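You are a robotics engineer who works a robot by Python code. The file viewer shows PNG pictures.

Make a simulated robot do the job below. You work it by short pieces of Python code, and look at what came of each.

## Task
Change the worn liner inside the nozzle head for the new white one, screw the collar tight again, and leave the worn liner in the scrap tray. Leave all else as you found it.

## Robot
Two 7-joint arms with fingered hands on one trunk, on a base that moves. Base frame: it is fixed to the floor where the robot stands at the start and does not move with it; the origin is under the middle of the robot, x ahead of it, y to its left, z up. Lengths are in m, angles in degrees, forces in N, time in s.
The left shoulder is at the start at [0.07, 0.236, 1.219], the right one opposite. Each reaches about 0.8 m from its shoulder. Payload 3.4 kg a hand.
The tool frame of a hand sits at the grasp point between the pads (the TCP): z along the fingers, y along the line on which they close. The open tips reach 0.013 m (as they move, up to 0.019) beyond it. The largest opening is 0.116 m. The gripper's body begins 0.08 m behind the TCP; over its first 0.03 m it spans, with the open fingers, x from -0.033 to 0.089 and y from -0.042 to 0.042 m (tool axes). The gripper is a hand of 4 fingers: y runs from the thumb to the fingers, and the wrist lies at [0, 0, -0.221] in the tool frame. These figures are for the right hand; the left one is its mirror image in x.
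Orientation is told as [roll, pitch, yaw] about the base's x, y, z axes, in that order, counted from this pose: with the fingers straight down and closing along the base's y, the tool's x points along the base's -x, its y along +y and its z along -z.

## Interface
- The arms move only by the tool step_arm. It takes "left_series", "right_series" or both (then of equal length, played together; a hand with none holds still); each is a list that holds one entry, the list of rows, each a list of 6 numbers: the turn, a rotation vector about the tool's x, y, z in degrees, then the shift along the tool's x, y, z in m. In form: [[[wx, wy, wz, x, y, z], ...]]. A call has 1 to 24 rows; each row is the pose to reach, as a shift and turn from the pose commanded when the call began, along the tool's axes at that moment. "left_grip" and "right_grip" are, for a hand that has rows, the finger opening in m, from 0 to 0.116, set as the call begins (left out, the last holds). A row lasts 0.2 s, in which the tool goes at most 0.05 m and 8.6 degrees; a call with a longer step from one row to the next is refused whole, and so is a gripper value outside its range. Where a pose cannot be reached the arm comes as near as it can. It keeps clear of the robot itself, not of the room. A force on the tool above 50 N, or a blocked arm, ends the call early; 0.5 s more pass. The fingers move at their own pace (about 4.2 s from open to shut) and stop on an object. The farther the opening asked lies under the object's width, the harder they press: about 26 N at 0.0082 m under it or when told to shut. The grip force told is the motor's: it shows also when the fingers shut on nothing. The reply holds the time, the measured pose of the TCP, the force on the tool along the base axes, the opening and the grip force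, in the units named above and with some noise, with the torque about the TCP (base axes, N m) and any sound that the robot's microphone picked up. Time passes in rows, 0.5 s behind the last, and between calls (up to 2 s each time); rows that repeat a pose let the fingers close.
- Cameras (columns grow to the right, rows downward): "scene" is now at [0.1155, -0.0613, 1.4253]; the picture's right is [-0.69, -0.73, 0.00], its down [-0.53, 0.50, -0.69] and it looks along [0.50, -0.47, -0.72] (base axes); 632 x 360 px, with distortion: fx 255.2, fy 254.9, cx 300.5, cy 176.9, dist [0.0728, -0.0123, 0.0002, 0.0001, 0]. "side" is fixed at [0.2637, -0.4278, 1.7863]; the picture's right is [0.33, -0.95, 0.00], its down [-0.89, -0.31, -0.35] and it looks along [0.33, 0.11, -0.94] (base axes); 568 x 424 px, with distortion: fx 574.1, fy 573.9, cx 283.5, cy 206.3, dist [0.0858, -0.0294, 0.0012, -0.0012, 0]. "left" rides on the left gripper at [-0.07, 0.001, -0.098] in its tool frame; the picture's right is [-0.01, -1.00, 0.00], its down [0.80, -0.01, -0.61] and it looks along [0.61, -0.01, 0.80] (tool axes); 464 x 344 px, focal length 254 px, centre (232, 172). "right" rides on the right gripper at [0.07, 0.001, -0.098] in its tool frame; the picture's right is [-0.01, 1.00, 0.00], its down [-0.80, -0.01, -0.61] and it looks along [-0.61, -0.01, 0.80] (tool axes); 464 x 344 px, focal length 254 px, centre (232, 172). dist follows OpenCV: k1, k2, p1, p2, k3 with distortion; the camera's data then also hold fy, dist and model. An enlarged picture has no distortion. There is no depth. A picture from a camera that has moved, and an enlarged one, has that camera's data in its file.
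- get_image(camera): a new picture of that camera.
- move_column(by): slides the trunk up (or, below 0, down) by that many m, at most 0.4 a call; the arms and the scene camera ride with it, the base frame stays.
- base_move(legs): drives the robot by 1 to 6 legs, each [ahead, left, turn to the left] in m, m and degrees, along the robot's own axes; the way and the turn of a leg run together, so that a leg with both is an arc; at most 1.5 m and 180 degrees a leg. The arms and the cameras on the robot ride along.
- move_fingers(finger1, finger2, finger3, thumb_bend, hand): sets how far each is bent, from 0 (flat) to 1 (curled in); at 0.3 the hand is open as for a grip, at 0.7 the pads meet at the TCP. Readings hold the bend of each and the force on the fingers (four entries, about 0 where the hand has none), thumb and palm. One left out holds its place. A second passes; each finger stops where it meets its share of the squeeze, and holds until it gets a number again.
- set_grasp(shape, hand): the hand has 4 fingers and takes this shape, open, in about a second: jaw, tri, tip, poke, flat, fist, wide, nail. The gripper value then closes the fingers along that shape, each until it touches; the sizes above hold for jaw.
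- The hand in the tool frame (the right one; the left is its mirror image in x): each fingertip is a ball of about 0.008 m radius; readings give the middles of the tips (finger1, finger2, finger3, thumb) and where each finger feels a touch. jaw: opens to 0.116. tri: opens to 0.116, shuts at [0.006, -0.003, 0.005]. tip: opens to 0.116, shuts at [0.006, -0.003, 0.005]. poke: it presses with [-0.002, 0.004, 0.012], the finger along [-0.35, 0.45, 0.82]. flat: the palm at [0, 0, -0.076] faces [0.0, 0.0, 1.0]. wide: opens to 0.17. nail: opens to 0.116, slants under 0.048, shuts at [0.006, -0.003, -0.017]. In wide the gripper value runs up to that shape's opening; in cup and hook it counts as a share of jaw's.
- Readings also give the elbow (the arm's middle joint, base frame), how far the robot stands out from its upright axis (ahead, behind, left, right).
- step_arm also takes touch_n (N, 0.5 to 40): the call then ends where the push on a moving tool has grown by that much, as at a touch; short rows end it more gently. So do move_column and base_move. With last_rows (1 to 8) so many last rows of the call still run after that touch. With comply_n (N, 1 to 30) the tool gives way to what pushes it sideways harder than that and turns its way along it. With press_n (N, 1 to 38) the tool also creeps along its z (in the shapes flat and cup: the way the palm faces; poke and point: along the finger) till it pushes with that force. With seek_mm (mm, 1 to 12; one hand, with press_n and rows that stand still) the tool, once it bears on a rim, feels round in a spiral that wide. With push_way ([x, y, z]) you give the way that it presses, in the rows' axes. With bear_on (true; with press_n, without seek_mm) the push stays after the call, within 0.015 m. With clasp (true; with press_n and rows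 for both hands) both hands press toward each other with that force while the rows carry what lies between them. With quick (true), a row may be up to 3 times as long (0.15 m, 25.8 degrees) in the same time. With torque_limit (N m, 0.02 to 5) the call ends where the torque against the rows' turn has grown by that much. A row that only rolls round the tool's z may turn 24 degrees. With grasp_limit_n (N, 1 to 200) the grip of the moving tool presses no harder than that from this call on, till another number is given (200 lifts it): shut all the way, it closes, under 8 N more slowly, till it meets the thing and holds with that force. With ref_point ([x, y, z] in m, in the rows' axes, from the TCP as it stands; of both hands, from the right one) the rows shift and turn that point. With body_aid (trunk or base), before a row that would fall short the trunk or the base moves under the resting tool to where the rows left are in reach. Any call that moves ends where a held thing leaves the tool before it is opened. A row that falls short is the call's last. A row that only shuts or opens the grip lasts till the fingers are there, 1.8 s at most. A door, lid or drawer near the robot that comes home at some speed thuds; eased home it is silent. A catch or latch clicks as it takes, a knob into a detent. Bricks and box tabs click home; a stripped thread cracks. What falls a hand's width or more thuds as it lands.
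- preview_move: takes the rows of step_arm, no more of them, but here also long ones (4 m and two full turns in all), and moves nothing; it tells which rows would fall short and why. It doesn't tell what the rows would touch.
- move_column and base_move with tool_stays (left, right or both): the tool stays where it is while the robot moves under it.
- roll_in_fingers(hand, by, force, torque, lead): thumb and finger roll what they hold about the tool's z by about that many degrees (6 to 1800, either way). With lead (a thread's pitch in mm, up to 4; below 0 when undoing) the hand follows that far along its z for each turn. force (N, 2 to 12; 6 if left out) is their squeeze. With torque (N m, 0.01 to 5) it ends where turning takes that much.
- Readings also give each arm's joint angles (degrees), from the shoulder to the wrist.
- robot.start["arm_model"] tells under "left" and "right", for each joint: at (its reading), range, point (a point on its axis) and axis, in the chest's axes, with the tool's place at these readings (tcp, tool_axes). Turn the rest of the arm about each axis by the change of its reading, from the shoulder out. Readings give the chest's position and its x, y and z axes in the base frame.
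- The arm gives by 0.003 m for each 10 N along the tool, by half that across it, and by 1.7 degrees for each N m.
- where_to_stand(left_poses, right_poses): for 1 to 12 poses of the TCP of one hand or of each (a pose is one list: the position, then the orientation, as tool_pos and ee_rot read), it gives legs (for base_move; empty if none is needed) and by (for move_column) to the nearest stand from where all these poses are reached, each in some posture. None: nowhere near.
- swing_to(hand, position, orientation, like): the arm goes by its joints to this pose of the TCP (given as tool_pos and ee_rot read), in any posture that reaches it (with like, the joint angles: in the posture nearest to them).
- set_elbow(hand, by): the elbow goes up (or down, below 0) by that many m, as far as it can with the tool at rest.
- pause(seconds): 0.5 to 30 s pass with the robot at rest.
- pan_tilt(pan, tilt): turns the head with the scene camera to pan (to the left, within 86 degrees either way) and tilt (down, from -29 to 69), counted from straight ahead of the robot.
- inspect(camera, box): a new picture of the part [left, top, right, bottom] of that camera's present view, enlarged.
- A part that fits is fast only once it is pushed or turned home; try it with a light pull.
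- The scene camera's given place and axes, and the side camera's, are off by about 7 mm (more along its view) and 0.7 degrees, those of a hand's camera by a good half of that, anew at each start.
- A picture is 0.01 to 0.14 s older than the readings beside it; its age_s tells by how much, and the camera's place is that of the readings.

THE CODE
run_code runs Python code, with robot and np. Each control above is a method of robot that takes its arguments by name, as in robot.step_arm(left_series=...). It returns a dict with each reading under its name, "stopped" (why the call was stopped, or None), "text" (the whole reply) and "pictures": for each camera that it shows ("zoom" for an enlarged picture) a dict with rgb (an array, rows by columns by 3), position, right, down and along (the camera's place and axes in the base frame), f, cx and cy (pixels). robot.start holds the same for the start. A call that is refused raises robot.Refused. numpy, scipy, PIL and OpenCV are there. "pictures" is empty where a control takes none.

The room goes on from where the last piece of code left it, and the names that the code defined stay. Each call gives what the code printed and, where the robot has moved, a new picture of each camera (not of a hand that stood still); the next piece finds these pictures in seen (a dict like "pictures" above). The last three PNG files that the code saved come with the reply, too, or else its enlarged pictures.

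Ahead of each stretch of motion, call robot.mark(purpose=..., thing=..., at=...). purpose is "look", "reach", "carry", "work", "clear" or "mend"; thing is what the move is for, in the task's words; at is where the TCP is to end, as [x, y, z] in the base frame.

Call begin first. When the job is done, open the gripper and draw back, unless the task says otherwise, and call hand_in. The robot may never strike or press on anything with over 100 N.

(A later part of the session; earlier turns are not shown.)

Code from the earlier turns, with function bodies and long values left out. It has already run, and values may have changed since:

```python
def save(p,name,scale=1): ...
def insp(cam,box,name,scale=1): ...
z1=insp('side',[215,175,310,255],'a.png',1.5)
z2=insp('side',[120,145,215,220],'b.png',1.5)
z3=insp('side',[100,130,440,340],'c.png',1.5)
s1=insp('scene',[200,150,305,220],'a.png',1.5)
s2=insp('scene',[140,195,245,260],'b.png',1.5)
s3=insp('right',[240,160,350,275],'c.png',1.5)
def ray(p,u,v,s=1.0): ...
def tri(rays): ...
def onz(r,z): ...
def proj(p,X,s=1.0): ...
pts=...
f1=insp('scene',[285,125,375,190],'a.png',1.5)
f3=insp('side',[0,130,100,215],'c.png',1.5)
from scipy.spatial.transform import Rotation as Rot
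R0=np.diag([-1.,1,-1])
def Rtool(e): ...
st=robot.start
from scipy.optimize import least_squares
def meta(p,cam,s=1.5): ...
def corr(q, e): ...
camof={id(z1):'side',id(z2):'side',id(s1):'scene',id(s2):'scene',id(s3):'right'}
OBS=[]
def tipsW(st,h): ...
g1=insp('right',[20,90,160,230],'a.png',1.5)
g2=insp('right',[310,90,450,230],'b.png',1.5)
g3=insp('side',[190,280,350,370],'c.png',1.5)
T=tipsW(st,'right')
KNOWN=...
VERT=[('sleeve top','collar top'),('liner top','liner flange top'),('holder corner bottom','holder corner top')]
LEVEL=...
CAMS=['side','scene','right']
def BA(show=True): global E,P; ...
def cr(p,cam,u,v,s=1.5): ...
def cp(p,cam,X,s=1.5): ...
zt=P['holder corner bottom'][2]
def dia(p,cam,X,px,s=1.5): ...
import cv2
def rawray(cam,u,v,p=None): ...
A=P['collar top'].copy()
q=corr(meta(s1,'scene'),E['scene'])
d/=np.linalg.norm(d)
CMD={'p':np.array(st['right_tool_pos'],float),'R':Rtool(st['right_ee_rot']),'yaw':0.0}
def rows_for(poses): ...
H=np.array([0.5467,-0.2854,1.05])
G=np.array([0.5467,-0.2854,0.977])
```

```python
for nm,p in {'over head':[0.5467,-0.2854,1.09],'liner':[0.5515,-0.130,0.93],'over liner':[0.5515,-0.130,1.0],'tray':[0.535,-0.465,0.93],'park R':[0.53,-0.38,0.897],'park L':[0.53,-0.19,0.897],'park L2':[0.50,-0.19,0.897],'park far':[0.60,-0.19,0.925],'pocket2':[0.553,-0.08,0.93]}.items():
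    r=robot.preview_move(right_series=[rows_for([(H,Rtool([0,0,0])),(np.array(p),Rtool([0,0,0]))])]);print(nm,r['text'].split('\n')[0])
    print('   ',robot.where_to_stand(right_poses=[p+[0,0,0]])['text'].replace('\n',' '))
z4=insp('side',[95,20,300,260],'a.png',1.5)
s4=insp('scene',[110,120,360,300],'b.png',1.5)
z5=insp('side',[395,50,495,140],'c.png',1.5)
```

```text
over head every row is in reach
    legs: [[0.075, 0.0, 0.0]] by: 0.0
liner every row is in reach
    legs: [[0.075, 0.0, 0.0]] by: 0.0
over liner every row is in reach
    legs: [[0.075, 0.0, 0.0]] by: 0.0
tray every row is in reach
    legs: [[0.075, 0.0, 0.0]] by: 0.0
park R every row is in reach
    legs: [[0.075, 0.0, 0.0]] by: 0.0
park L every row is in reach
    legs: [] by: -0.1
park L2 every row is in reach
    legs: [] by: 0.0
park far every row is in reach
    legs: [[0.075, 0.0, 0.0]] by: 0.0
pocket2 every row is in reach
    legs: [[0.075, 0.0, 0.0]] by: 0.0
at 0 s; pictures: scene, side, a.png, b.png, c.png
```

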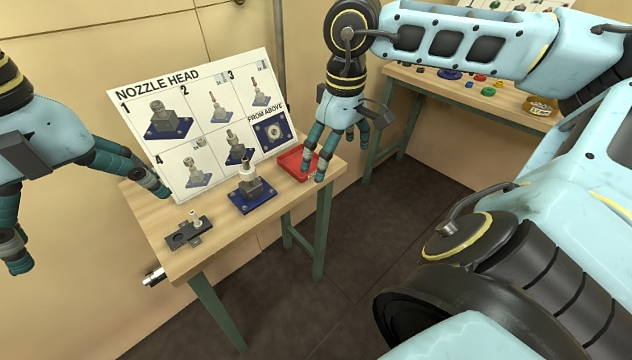

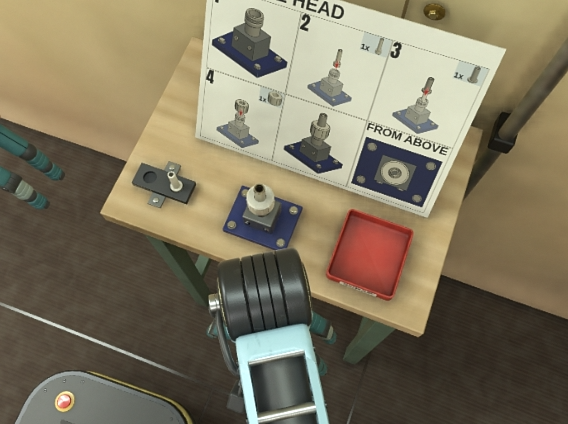

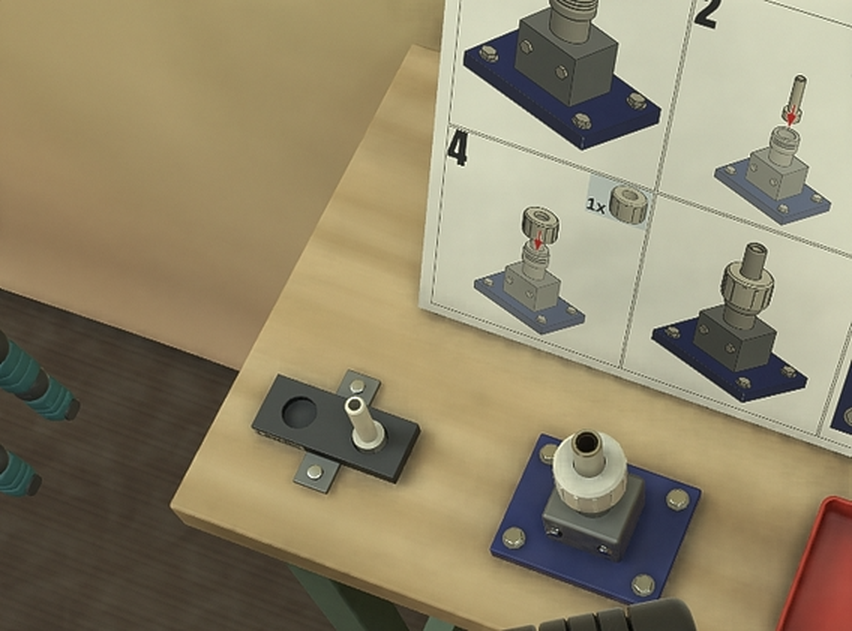

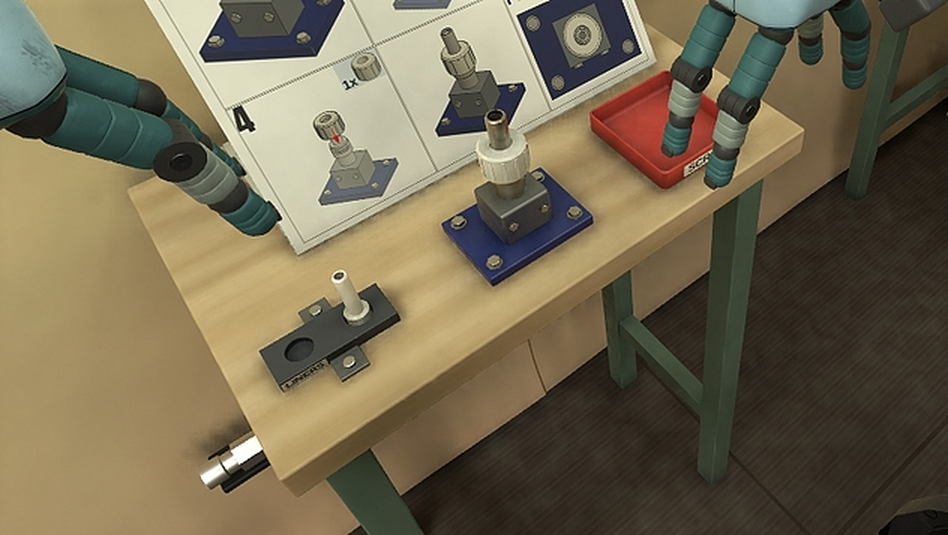

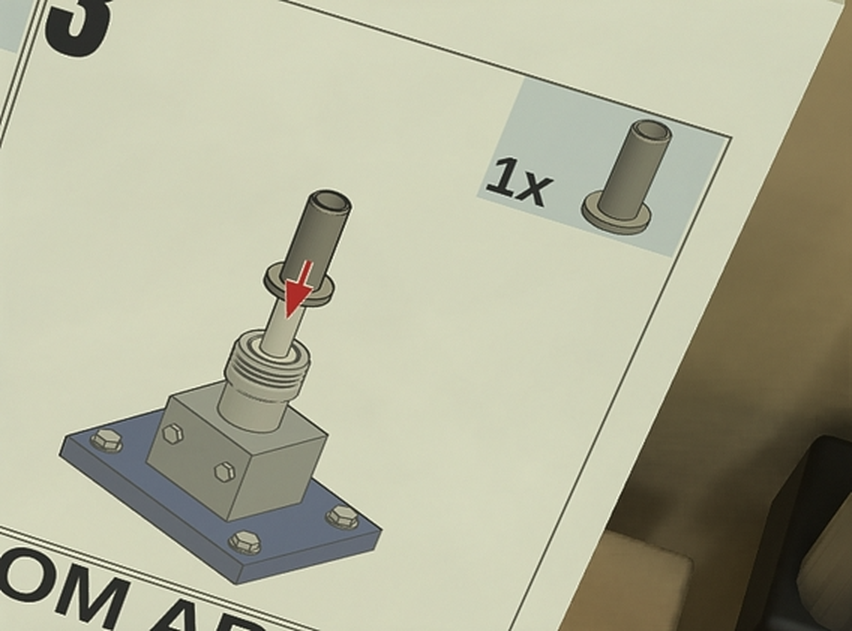

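```python
LOG=[]
def show(r):
    print('t',r['clock'],'pos',r['right_tool_pos'],'rot',r['right_ee_rot'],'F',r['right_force'],'M',r['right_moment'],'w',r['right_width'],'gf',r['right_grasp_force'],'stop',r['stopped'])
    print('   ff',r['right_finger forces'],'tips',r['right_fingertips'],'j',r['right_joint angles'],'chest',r['chest position'])
    ex={k:v for k,v in r.items() if k not in st and k!='pictures'}
    if ex: print('   extra',ex)
def run(poses,grip=None,quiet=False,**kw):
    """poses: list of (pos, yaw) or (pos, yaw, R)"""
    global last
    ps=[(np.array(a[0],float),a[2] if len(a)>2 else Rtool([0,0,a[1]])) for a in poses]
    if grip is not None: kw['right_grip']=float(grip)
    r=robot.step_arm(right_series=[rows_for(ps)],**kw)
    CMD.update(p=ps[-1][0].copy(),R=ps[-1][1],yaw=poses[-1][1])
    last=r;LOG.append(r)
    if not quiet: show(r)
    return r
def ease(n):
    t=np.arange(1,n+1)/n; return 0.5-0.5*np.cos(np.pi*t)
def trap(n,k=2):
    w=np.ones(n)
    for i in range(k): w[i]=w[-1-i]=(i+1)/(k+1)
    return np.cumsum(w)/w.sum()
def line(p,yaw,n,prof=ease):
    p0,y0=CMD['p'].copy(),CMD['yaw']
    return [(p0+(np.array(p)-p0)*s,y0+(yaw-y0)*s) for s in prof(n)]
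def bez(ctrl,yaw,n,prof=ease):
    from math import comb
    C=np.array([CMD['p']]+[np.array(c,float) for c in ctrl]);m=len(C)-1
    t=np.linspace(0,1,400)
    B=sum(comb(m,i)*((1-t)**(m-i)*t**i)[:,None]*C[i] for i in range(m+1))
    L=np.r_[0,np.cumsum(np.linalg.norm(np.diff(B,axis=0),axis=1))];L/=L[-1]
    y0=CMD['yaw']
    return [(np.array([np.interp(s,L,B[:,i]) for i in range(3)]),y0+(yaw-y0)*s) for s in prof(n)]
robot.mark(purpose='reach',thing='collar',at=[0.5467,-0.2854,0.977])
r=run(bez([[0.50,-0.305,1.09],[0.5467,-0.2854,1.08],[0.5467,-0.2854,1.04]],-30,11),grip=0.056)
print(r['text'])
h1=insp('right',[162,60,302,200],'a.png',1.5)
h2=insp('scene',[195,115,320,215],'b.png',1.5)
```

```text
t 3.4 pos [0.5454, -0.2837, 1.0412] rot [0.1, 0.2, -29.6] F [-0.7, -0.4, 0.4] M [0.01, -0.03, 0.0] w 0.0556 gf 0.1 stop None
   ff [0.0, 0.0, 0.1, 0.0, 0.1, 0.0] tips [[0.0187, 0.0355, 0.0042], [-0.0188, 0.036, 0.004], [-0.0194, -0.0354, 0.0036], [0.0187, -0.0357, 0.0043]] j [-52.1, 143.0, 39.0, 81.4, -55.3, 72.2, 145.0] chest [0.0045, -0.0022, 1.219]
   extra {"right joints allow a turn about the tool's z of": [30.0, -320.0]}
clock: 3.4
left_tool_pos: [0.4099, -0.023, 1.1835]
left_ee_rot: [0.2, 0.1, -0.1]
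left_force: [-0.4, -0.4, 0.3]
left_moment: [0.01, 0.02, 0.01]
left_width: 0.116
left_grasp_force: 0.1
left_shape: jaw
left_bend: [0.3, 0.3, 0.3, 0.3]
left_finger forces: [0.0, 0.0, 0.0, 0.0, 0.0, 0.1]
left_fingertips: [[-0.019, 0.0656, 0.0054], [0.0186, 0.0658, 0.0043], [0.0203, -0.0659, 0.0052], [-0.0182, -0.0663, 0.0051]]
left_joint angles: [106.1, 9.5, -74.5, 85.1, -74.9, 108.9, -9.7]
left_elbow: [0.332, 0.2559, 1.3046]
right_tool_pos: [0.5454, -0.2837, 1.0412]
right_ee_rot: [0.1, 0.2, -29.6]
right_force: [-0.7, -0.4, 0.4]
right_moment: [0.01, -0.03, 0.0]
right_width: 0.0556
right_grasp_force: 0.1
right_shape: jaw
right_bend: [0.51, 0.51, 0.51, 0.5]
right_finger forces: [0.0, 0.0, 0.1, 0.0, 0.1, 0.0]
right_fingertips: [[0.0187, 0.0355, 0.0042], [-0.0188, 0.036, 0.004], [-0.0194, -0.0354, 0.0036], [0.0187, -0.0357, 0.0043]]
right_joint angles: [-52.1, 143.0, 39.0, 81.4, -55.3, 72.2, 145.0]
right_elbow: [0.2637, -0.3886, 1.3413]
right joints allow a turn about the tool's z of: [30.0, -320.0]
trunk travel left (down, up): [-0.725, 0.215]
robot x, y, heading: [0.0004, -0.0039, 0.2]
stands out: [0.602, 0.263, 0.318, 0.464]
chest position: [0.0045, -0.0022, 1.219]
chest axes: [[1.0, 0.0, -0.0031], [0.0, 1.0, 0.001], [0.0031, -0.001, 1.0]]
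head pan, tilt: [-43.5, 46.3]
at 3 s; pictures: scene, right, side, a.png, b.png
```

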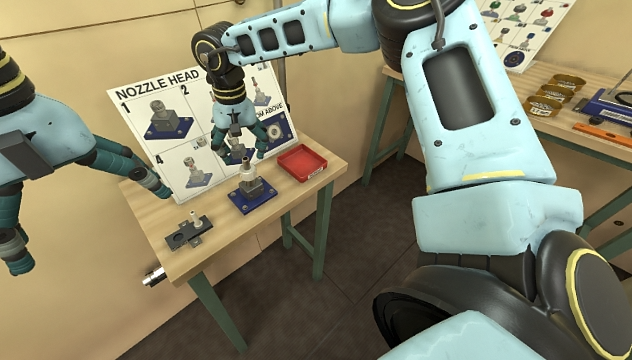

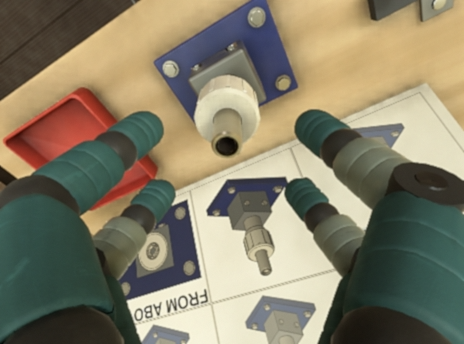

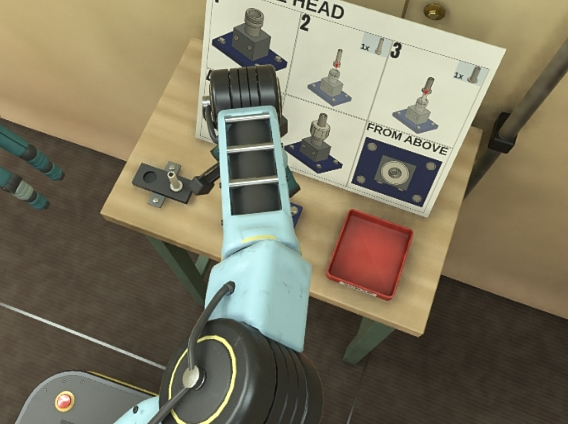

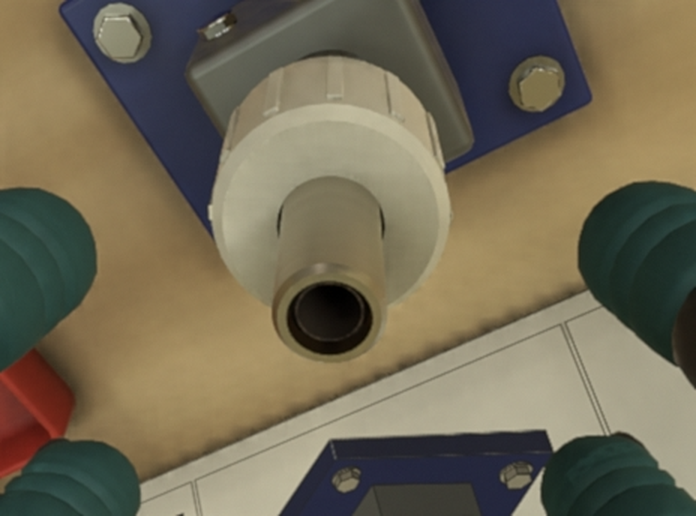

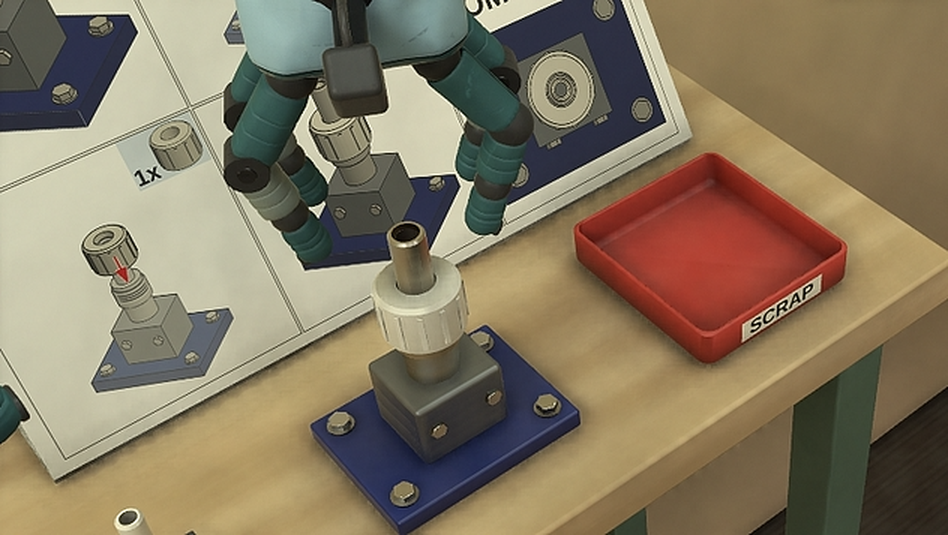

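```python
h3=insp('right',[150,0,310,110],'a.png',1.5)
h4=insp('right',[344,0,464,90],'b.png',1.5)
print(h1['position'],h3['position'],h4['position'],seen['right']['position'],h1['along'],h3['along'])
for n in P: print(n,cp(h1,'right',P[n]).round(0),cp(h3,'right',P[n]).round(0),cp(h4,'right',P[n]).round(0),cp(h2,'scene',P[n]).round(0))
for X in tipsW(last,'right'): print(cp(h2,'scene',X))
Rm=Rtool(last['right_ee_rot']);print(Rm.T@(h1['position']-last['right_tool_pos']), Rtool(st['right_ee_rot']).T@(s3['position']-st['right_tool_pos']))
```

```text
[ 0.4853 -0.2484  1.1397] [ 0.4853 -0.2484  1.1397] [ 0.4853 -0.2484  1.1397] [ 0.4853 -0.2484  1.1397] [ 0.5246 -0.3034 -0.7954] [ 0.5246 -0.3034 -0.7954]
bolt far-left [540.  86.] [583. 363.] [-336.  478.] [340. 421.]
bolt far-right [251. 234.] [242. 537.] [-785.  708.] [480. 340.]
bolt near-left(+y) [ 442. -154.] [467.  80.] [-488.  105.] [404. 492.]
bolt near-right [124.  38.] [ 92. 306.] [-983.  404.] [547. 404.]
collar top [337. 220.] [343. 520.] [-652.  686.] [417. 286.]
holder bolt far [1113. -213.] [1260.   10.] [556.  13.] [ 85. 579.]
holder bolt near [1102. -576.] [1247. -419.] [ 539. -552.] [146. 671.]
holder corner bottom [ 828. -338.] [ 923. -138.] [ 112. -182.] [238. 597.]
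holder corner top [ 851. -340.] [ 950. -141.] [ 148. -185.] [232. 583.]
holder corner top2 [1410. -423.] [1610. -238.] [1018. -314.] [-14. 653.]
hole2 [1271. -460.] [1445. -282.] [ 801. -372.] [ 57. 650.]
liner flange top [1008. -306.] [1136. -101.] [ 393. -133.] [159. 580.]
liner top [1171. -308.] [1328. -102.] [ 646. -135.] [128. 518.]
plate corner top [ 463. -241.] [492. -23.] [-456.  -31.] [400. 526.]
side bolt L [346. -50.] [354. 202.] [-637.  266.] [439. 431.]
side bolt R [219.  25.] [204. 291.] [-835.  383.] [494. 398.]
sleeve top [336. 317.] [342. 635.] [-653.  837.] [406. 234.]
[316.5617 243.0434]
[311.525  187.7396]
[472.9404 162.5325]
[484.6177 217.4712]
[ 0.07    0.0012 -0.0983] [ 0.0694  0.0015 -0.0971]
at 3 s; pictures: a.png, b.png
```

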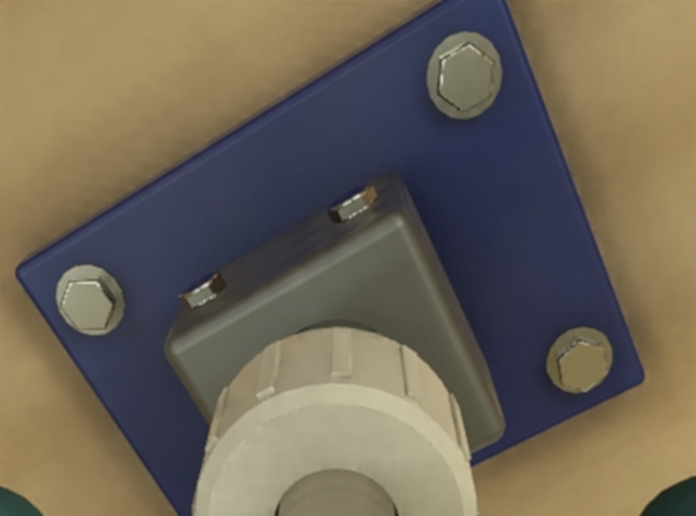

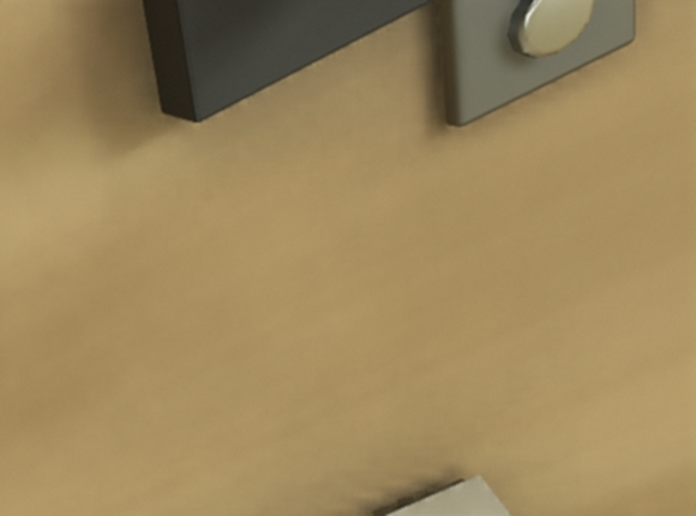

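```python
def add(n,p,cam,u,v,sg=3.0): OBS.append((n,meta(p,cam),u,v,sg))
add('sleeve top',h1,'right',329,315);add('collar top',h1,'right',331,218)
add('bolt far-left',h3,'right',581,365);add('bolt near-left(+y)',h3,'right',466,77);add('bolt near-right',h3,'right',86,304)
add('side bolt L',h3,'right',351,201,5);add('side bolt R',h3,'right',200,288,5);add('holder bolt far',h4,'right',557,14,5)
BA()
print(CMD['p'],last['right_tool_pos'])
```

```text
cost 10.074645961279767 156
side [-5.3207 -0.177  -3.7847] [ 0.1027 -0.1263  0.1725]
scene [ 0.9466 -5.2983  4.2158] [ 0.7781 -0.1147 -0.057 ]
right [ 0.2244 -2.9558  2.3877] [ 0.0258  0.1577 -0.0572]
bolt far-left [ 0.5772 -0.2444  0.8963] [1.1 0.9 1.7]
bolt far-right [ 0.574  -0.3309  0.8963] [1.1 1.  1.7]
bolt near-left(+y) [ 0.5172 -0.2421  0.8962] [0.9 0.9 1.7]
bolt near-right [ 0.514  -0.3286  0.8962] [0.9 0.9 1.7]
collar top [ 0.5458 -0.2858  0.9852] [0.9 0.7 1.6]
holder bolt far [ 0.5838 -0.1076  0.8871] [1.5 1.3 2.4]
holder bolt near [ 0.5198 -0.1052  0.8871] [1.4 1.3 2.4]
holder corner bottom [ 0.5305 -0.1554  0.8812] [1.3 1.1 2.6]
holder corner top [ 0.5304 -0.1554  0.8925] [1.3 1.1 2.5]
holder corner top2 [ 0.5726 -0.0576  0.8925] [1.6 1.5 2.5]
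hole2 [ 0.5527 -0.0811  0.892 ] [1.7 1.4 2.9]
liner flange top [ 0.5509 -0.131   0.898 ] [1.4 1.2 2.5]
liner top [ 0.551  -0.131   0.9448] [1.3 1.1 2.3]
plate corner top [ 0.5058 -0.2309  0.8905] [1.2 1.  2.2]
side bolt L [ 0.5212 -0.2691  0.9163] [1.  0.9 1.7]
side bolt R [ 0.5201 -0.3016  0.9163] [0.9 0.9 1.7]
sleeve top [ 0.5459 -0.2858  1.0177] [0.9 0.7 1.4]
[ 0.5467 -0.2854  1.04  ] [0.5454, -0.2837, 1.0412]
at 3 s; pictures: none, as the robot has not moved
```

```python
AX=np.array([0.5458,-0.2858])
robot.mark(purpose='reach',thing='collar',at=[0.5458,-0.2858,0.979])
r=run(line([0.5468,-0.2872,0.978],-36,6),grip=0.044)
CAMT=[]
def camrec(r):
    p=r['pictures']['right'];Rm=Rtool(r['right_ee_rot']);M=np.array([p['right'],p['down'],p['along']]).T
    CAMT.append((M.T@(np.array(r['right_tool_pos'])-p['position']),M.T@Rm))
for a in [st]+LOG: camrec(a)
def tcp(p=None):
    p=p or robot.get_image(camera='right')['pictures']['right']
    M=np.array([p['right'],p['down'],p['along']]).T
    t=np.mean([c[0] for c in CAMT],0);Q=Rot.from_matrix(np.array([c[1] for c in CAMT])).mean().as_matrix()
    return p['position']+M@t, Rot.from_matrix(M@Q@R0).as_euler('xyz',degrees=True)
print(tcp(),CMD['p'])
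h1=insp('right',[142,80,322,230],'a.png',1.5)
h2=insp('scene',[200,135,305,215],'b.png',1.5)
```

```text
t 4.9 pos [0.5456, -0.285, 0.9793] rot [-0.1, 0.1, -35.8] F [0.2, 1.3, -0.2] M [0.02, -0.02, -0.02] w 0.0431 gf 0.0 stop None
   ff [0.0, 0.1, 0.0, 0.1, 0.0, 0.0] tips [[0.0193, 0.03, 0.0037], [-0.0191, 0.0302, 0.0036], [-0.0191, -0.0279, 0.0046], [0.0195, -0.0304, 0.0051]] j [-58.8, 143.4, 37.3, 81.6, -57.9, 64.6, 151.7] chest [0.0046, -0.0026, 1.2189]
   extra {"right joints allow a turn about the tool's z of": [20.0, -320.0]}
Traceback (most recent call last):
  File "code13", line 8, in <module>
    for a in [st]+LOG: camrec(a)
                       ~~~~~~^^^
  File "code13", line 6, in camrec
    p=r['pictures']['right'];Rm=Rtool(r['right_ee_rot']);M=np.array([p['right'],p['down'],p['along']]).T
      ~~~~~~~~~~~~~^^^^^^^^^
KeyError: 'right'
at 5 s; pictures: scene, right, side
```

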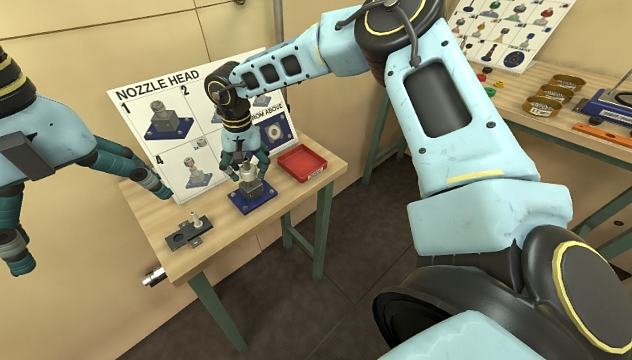

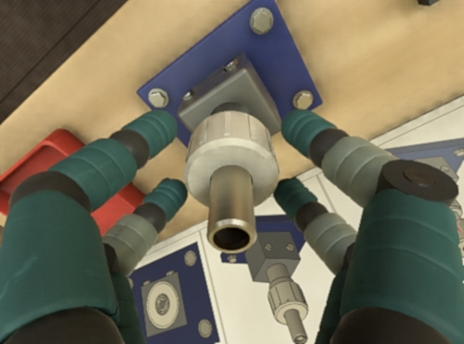

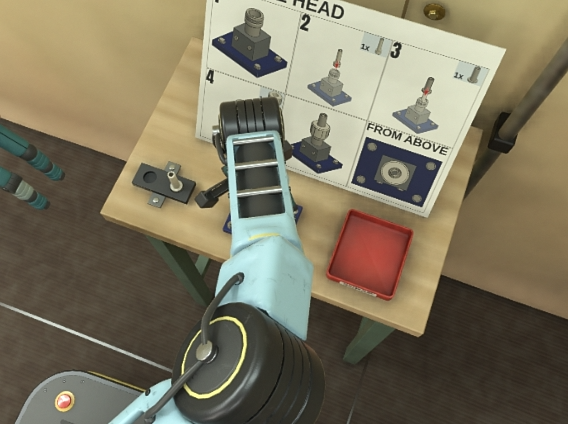

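```python
CAMT=[]
def camrec(r,p=None):
    p=p or robot.get_image(camera='right')['pictures']['right']
    Rm=Rtool(r['right_ee_rot']);M=np.array([p['right'],p['down'],p['along']]).T
    CAMT.append((M.T@(np.array(r['right_tool_pos'])-p['position']),M.T@Rm))
camrec(st,st['pictures']['right']);camrec(LOG[0],h3);camrec(LOG[1])
print([c[0] for c in CAMT])
def tcp(p=None):
    p=p or robot.get_image(camera='right')['pictures']['right']
    M=np.array([p['right'],p['down'],p['along']]).T
    t=np.mean([c[0] for c in CAMT],0);Q=Rot.from_matrix(np.array([c[1] for c in CAMT])).mean().as_matrix()
    return p['position']+M@t, Rot.from_matrix(M@Q@R0).as_euler('xyz',degrees=True)
print(tcp(),CMD['p'])
h1=insp('right',[132,100,332,260],'a.png',1.5)
h2=insp('scene',[200,135,305,215],'b.png',1.5)
h3=insp('right',[132,0,332,150],'c.png',1.5)
for n in ['sleeve top','collar top','bolt far-left','bolt near-left(+y)','bolt near-right']: print(n,cp(h1,'right',P[n]).round(0),cp(h3,'right',P[n]).round(0))
rr=robot.get_image(camera='right');print(rr.keys())
```

```text
[array([-0.0011, -0.0037,  0.1193]), array([-0.0005, -0.0043,  0.1206]), array([ 0.0003, -0.0051,  0.1191])]
(array([ 0.5459, -0.2862,  0.9793]), array([ -0.1242,   0.0954, -35.7903])) [ 0.5468 -0.2872  0.978 ]
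sleeve top [341. 438.] [341. 811.]
collar top [343. 247.] [342. 608.]
bolt far-left [576.   4.] [591. 348.]
bolt near-left(+y) [ 442. -253.] [448.  75.]
bolt near-right [105.  -2.] [ 89. 342.]
dict_keys(['stopped', 'text', 'taken', 'pictures'])
at 5 s; pictures: a.png, b.png, c.png
```

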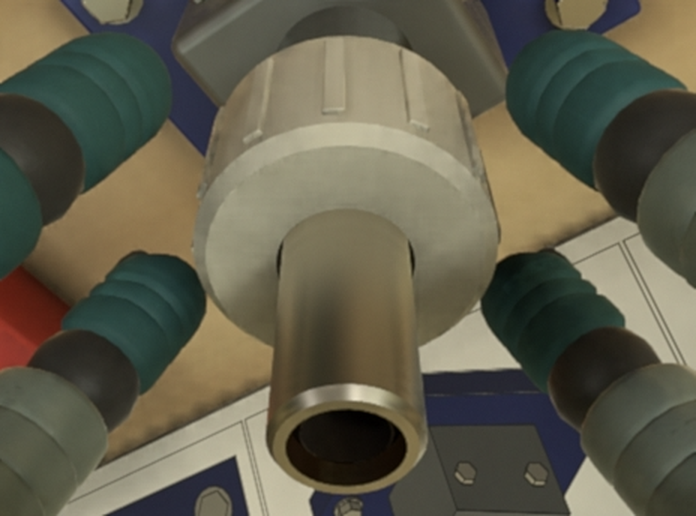

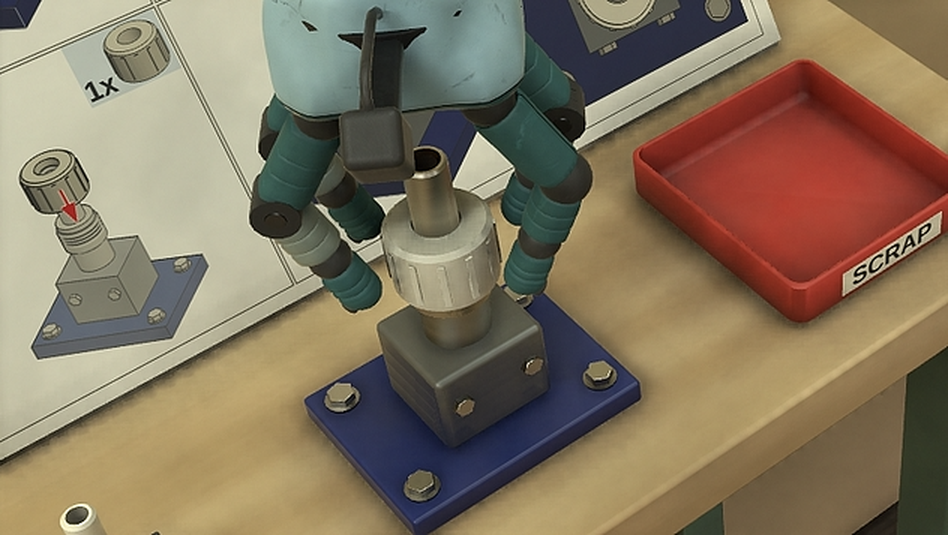

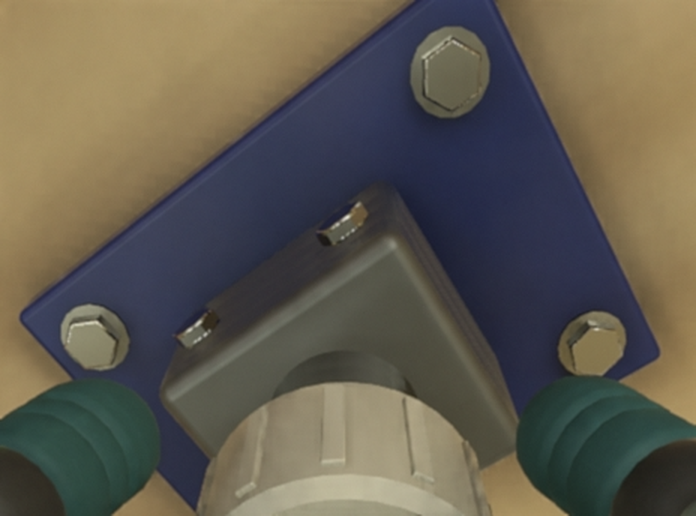

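```python
add('sleeve top',h1,'right',347,447);add('bolt far-left',h3,'right',594,350);add('bolt near-left(+y)',h3,'right',452,75);add('bolt near-right',h3,'right',90,344)
tight0=(h1,h2,h3)
robot.mark(purpose='work',thing='collar',at=[0.5458,-0.2858,0.979])
def hold(n): return [(CMD['p'].copy(),CMD['yaw'],CMD['R'])]*n
r=run(hold(1),grip=0.0);print(r['text'][r['text'].find('right_tool_pos'):])
camrec(r);print(tcp())
```

```text
t 6.6 pos [0.5451, -0.2866, 0.9782] rot [0.0, 0.1, -35.7] F [-0.4, -2.3, 0.2] M [0.0, -0.08, 0.07] w 0.0212 gf 26.0 stop None
   ff [23.8, 24.9, 23.1, 0.0, 22.1, 0.0] tips [[0.0192, 0.0176, 0.0037], [-0.0195, 0.0195, 0.004], [-0.0193, -0.0162, 0.0046], [0.0195, -0.0141, 0.0032]] j [-58.8, 143.3, 37.2, 82.0, -58.1, 64.3, 151.8] chest [0.0049, -0.0031, 1.2189]
   extra {'left_mean force': [-0.18, -0.14, 0.09], 'right_mean force': [-0.32, -0.57, -0.08], 'right_touch': [[0.0143, 0.0156, 0.0034], [-0.0141, 0.0153, 0.0044], [-0.0147, -0.013, 0.004], [0.0168, -0.0112, 0.003]], "right joints allow a turn about the tool's z of": [20.0, -320.0]}
right_tool_pos: [0.5451, -0.2866, 0.9782]
right_ee_rot: [0.0, 0.1, -35.7]
right_force: [-0.4, -2.3, 0.2]
right_mean force: [-0.32, -0.57, -0.08]
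right_moment: [0.0, -0.08, 0.07]
right_width: 0.0212
right_grasp_force: 26.0
right_shape: jaw
right_bend: [0.63, 0.63, 0.65, 0.64]
right_finger forces: [23.8, 24.9, 23.1, 0.0, 22.1, 0.0]
right_fingertips: [[0.0192, 0.0176, 0.0037], [-0.0195, 0.0195, 0.004], [-0.0193, -0.0162, 0.0046], [0.0195, -0.0141, 0.0032]]
right_touch: [[0.0143, 0.0156, 0.0034], [-0.0141, 0.0153, 0.0044], [-0.0147, -0.013, 0.004], [0.0168, -0.0112, 0.003]]
right_joint angles: [-58.8, 143.3, 37.2, 82.0, -58.1, 64.3, 151.8]
right_elbow: [0.2785, -0.3857, 1.3188]
right joints allow a turn about the tool's z of: [20.0, -320.0]
trunk travel left (down, up): [-0.725, 0.215]
robot x, y, heading: [0.0004, -0.0039, 0.2]
stands out: [0.602, 0.263, 0.318, 0.464]
chest position: [0.0049, -0.0031, 1.2189]
chest axes: [[1.0, -0.0001, -0.0035], [0.0001, 1.0, 0.0015], [0.0035, -0.0015, 1.0]]
head pan, tilt: [-43.5, 46.3]
(array([ 0.5456, -0.2858,  0.9782]), array([ -0.0284,   0.0352, -35.6632]))
at 7 s; pictures: scene, right, side
```

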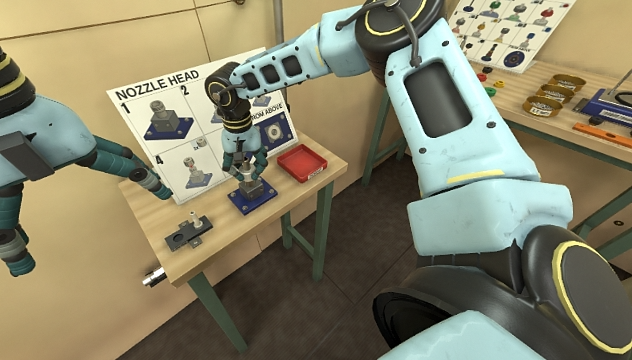

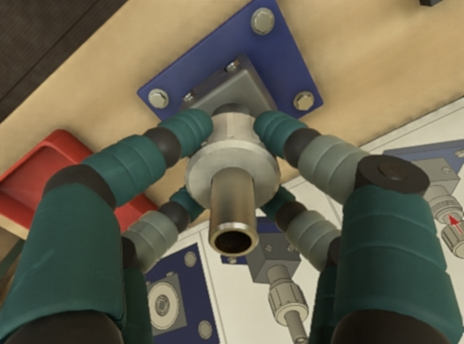

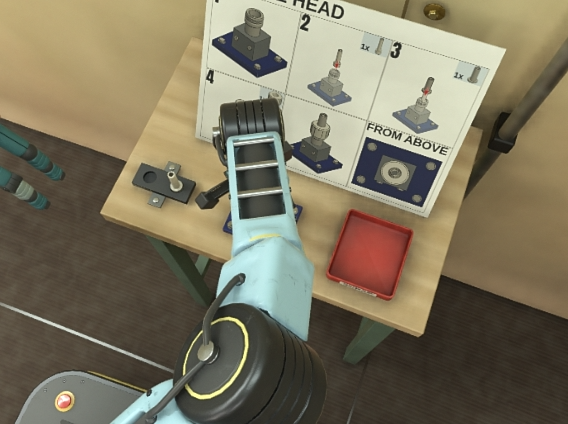

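```python
C0=CMD['p']+[0.0010,0.0005,0]
r=run([(C0,-32),(C0,-28)],torque_limit=2.0)
camrec(r);print(tcp())
h1=insp('right',[132,80,332,260],'a.png',1.5)
h2=insp('scene',[200,135,305,215],'b.png',1.5)
```

```text
t 7.6 pos [0.5455, -0.2866, 0.9782] rot [0.0, -0.1, -28.2] F [-3.0, -3.5, 0.2] M [-0.03, -0.06, -0.01] w 0.0211 gf 26.2 stop None
   ff [23.1, 25.1, 23.4, 0.1, 24.1, 0.1] tips [[0.0192, 0.0176, 0.0037], [-0.0191, 0.0176, 0.0039], [-0.0193, -0.0162, 0.0046], [0.0195, -0.0141, 0.0032]] j [-59.3, 143.1, 38.0, 81.7, -58.5, 64.7, 144.4] chest [0.004, -0.0019, 1.22]
   extra {'right_touch': [[0.0151, 0.0151, 0.0035], [-0.0144, 0.0147, 0.0034], [-0.0156, -0.013, 0.0046], [0.0164, -0.0109, 0.003]], "right joints allow a turn about the tool's z of": [30.0, -320.0]}
(array([ 0.546 , -0.286 ,  0.9776]), array([  0.0525,   0.0135, -28.151 ]))
at 8 s; pictures: scene, right, side, a.png, b.png
```

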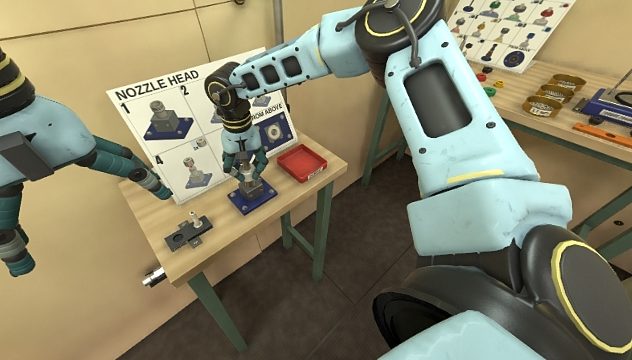

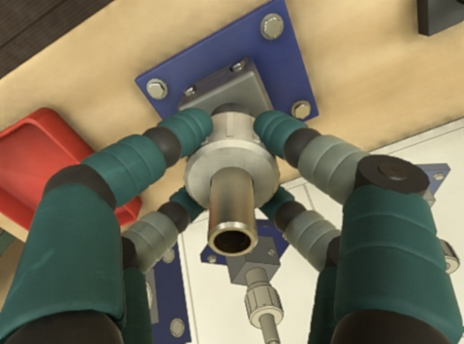

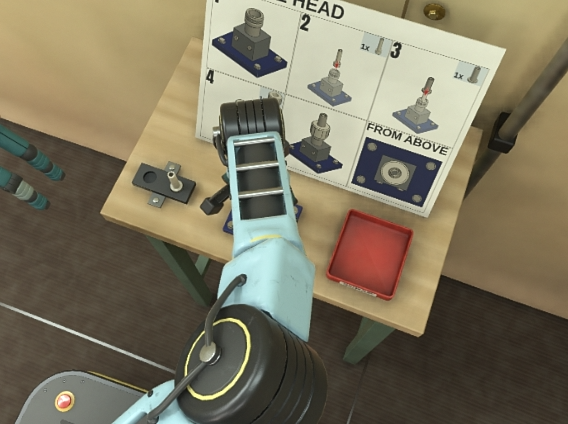

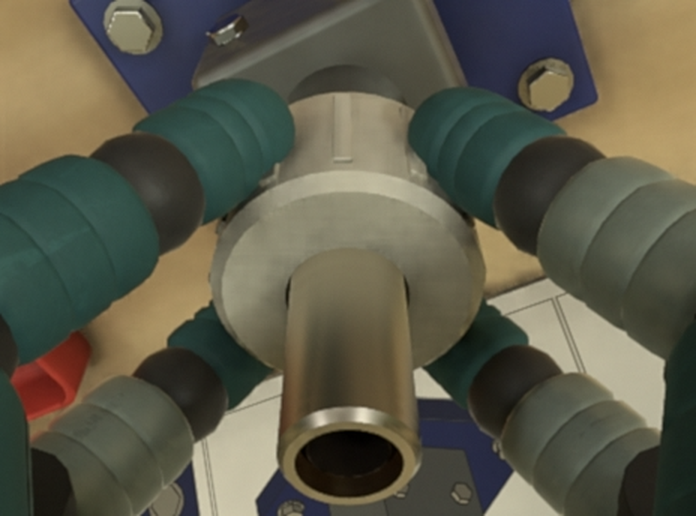

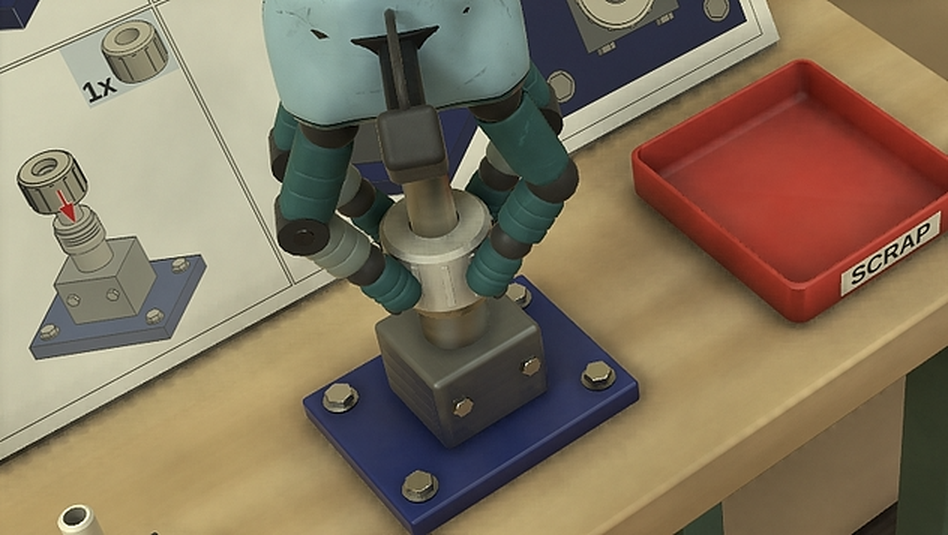

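```python
C1=np.array([0.5472,-0.2871,0.978+0.003*180/360])
r=run(line(C1,144,9,lambda n:trap(n,1)),torque_limit=1.0)
camrec(r);print(tcp())
h1=insp('right',[132,80,332,260],'a.png',1.5)
h2=insp('scene',[200,135,305,215],'b.png',1.5)
h3=insp('right',[132,0,332,150],'c.png',1.5)
for n in ['sleeve top','bolt far-left','bolt near-left(+y)','bolt near-right','bolt far-right']: print(n,cp(h1,'right',P[n]).round(0),cp(h3,'right',P[n]).round(0))
```

```text
t 10.0 pos [0.5461, -0.2868, 0.9794] rot [0.0, 0.0, 143.8] F [2.9, 0.0, -3.0] M [-0.01, 0.0, -0.03] w 0.0206 gf 26.4 stop None
   ff [25.1, 25.6, 25.7, 0.1, 27.5, 0.0] tips [[0.0192, 0.0176, 0.0037], [-0.0191, 0.0176, 0.0039], [-0.0193, -0.0162, 0.0046], [0.0193, -0.0154, 0.0024]] j [-64.5, 138.5, 48.3, 81.9, -66.8, 70.1, -24.6] chest [0.0056, -0.0017, 1.2194]
   extra {'right_touch': [[0.0147, 0.0149, 0.0034], [-0.0148, 0.0155, 0.0037], [-0.0149, -0.0138, 0.0039], [0.0167, -0.0107, 0.0031]], "right joints allow a turn about the tool's z of": [200.0, -140.0]}
(array([ 0.5475, -0.2838,  0.9794]), array([ -0.0833,   0.003 , 143.8497]))
sleeve top [363. 448.] [366. 813.]
bolt far-left [148.  56.] [108. 343.]
bolt near-left(+y) [292. 220.] [281. 539.]
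bolt near-right [567.  58.] [610. 345.]
bolt far-right [ 448. -170.] [468.  72.]
at 10 s; pictures: scene, right, side, a.png, b.png, c.png
```

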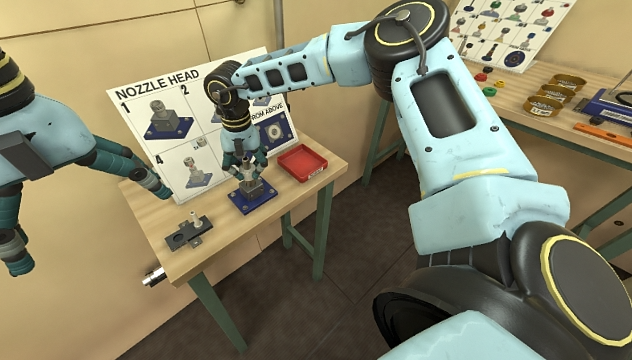

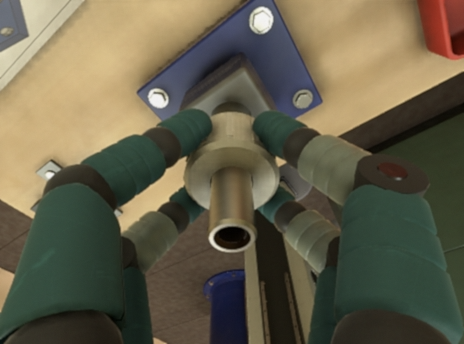

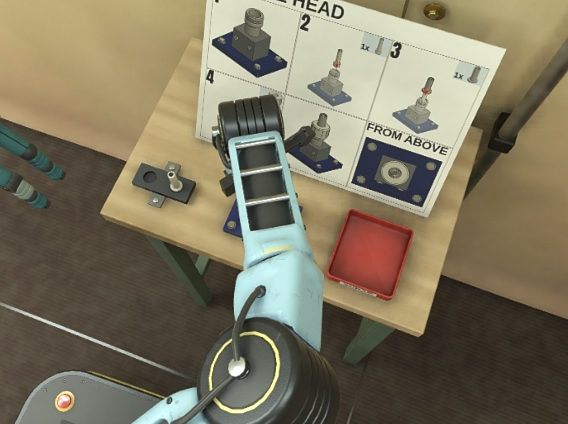

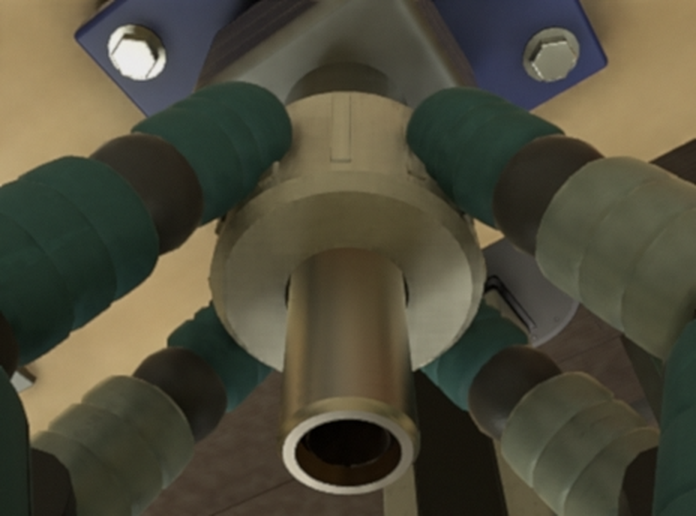

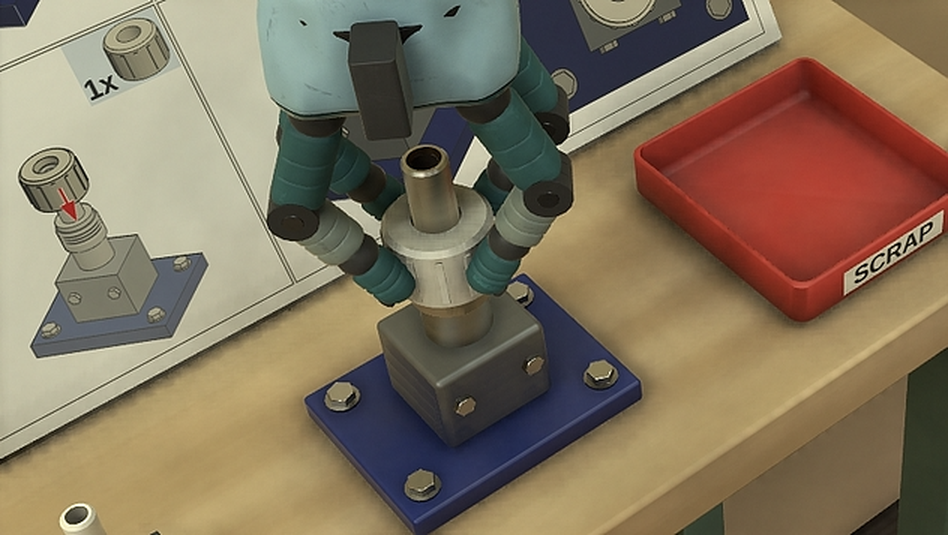

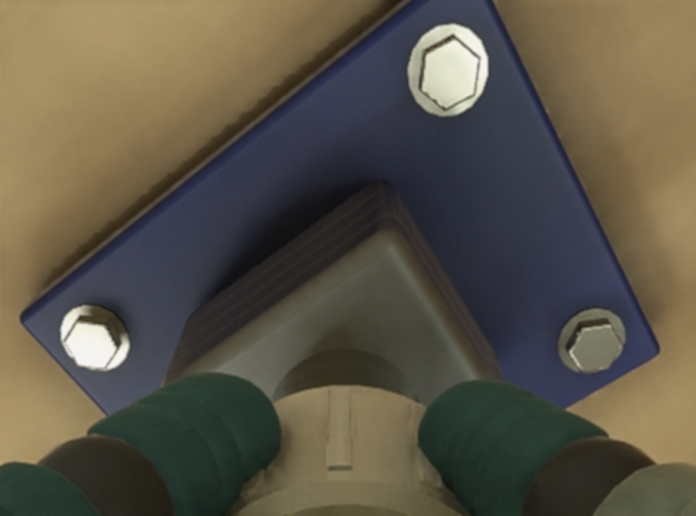

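```python
print([c[0] for c in CAMT])
PITCH=0.003
CX=np.array([0.5472,-0.2871])
r=run(line([*CX,CMD['p'][2]+PITCH*132/360],276,7,lambda n:trap(n,1)),torque_limit=1.0)
turned=312
h1=insp('right',[132,80,332,260],'a.png',1.5)
h2=insp('scene',[200,135,305,215],'b.png',1.5)
if r['stopped'] is None and r['right_force'][2]<-1.2:
    z=CMD['p'][2]
    r=run(hold(3)+line([*CX,z],-24,14,lambda n:trap(n,1)),grip=0.040)
    h3=insp('right',[132,80,332,260],'c.png',1.5)
```

```text
[array([-0.0011, -0.0037,  0.1193]), array([-0.0005, -0.0043,  0.1206]), array([ 0.0003, -0.0051,  0.1191]), array([-0.0018, -0.0043,  0.1197]), array([-0.0018, -0.004 ,  0.119 ]), array([ 0.0029, -0.005 ,  0.1191])]
t 12.2 pos [0.544, -0.2871, 0.9815] rot [0.0, -0.1, -84.2] F [-0.9, -1.8, -0.7] M [0.01, 0.05, -0.01] w 0.0203 gf 26.3 stop None
   ff [23.6, 28.9, 28.5, 0.1, 30.1, 0.1] tips [[0.0192, 0.0176, 0.0037], [-0.0191, 0.0176, 0.0039], [-0.0193, -0.0162, 0.0046], [0.019, -0.0152, 0.0041]] j [-65.2, 137.9, 49.6, 81.9, -67.7, 71.0, -156.4] chest [0.0031, -0.0016, 1.2187]
   extra {'right_touch': [[0.015, 0.0144, 0.0032], [-0.0151, 0.0148, 0.004], [-0.0149, -0.0128, 0.0047], [0.016, -0.0116, 0.0043]], "right joints allow a turn about the tool's z of": [330.0, -10.0]}
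at 12 s; pictures: scene, right, side, a.png, b.png
```

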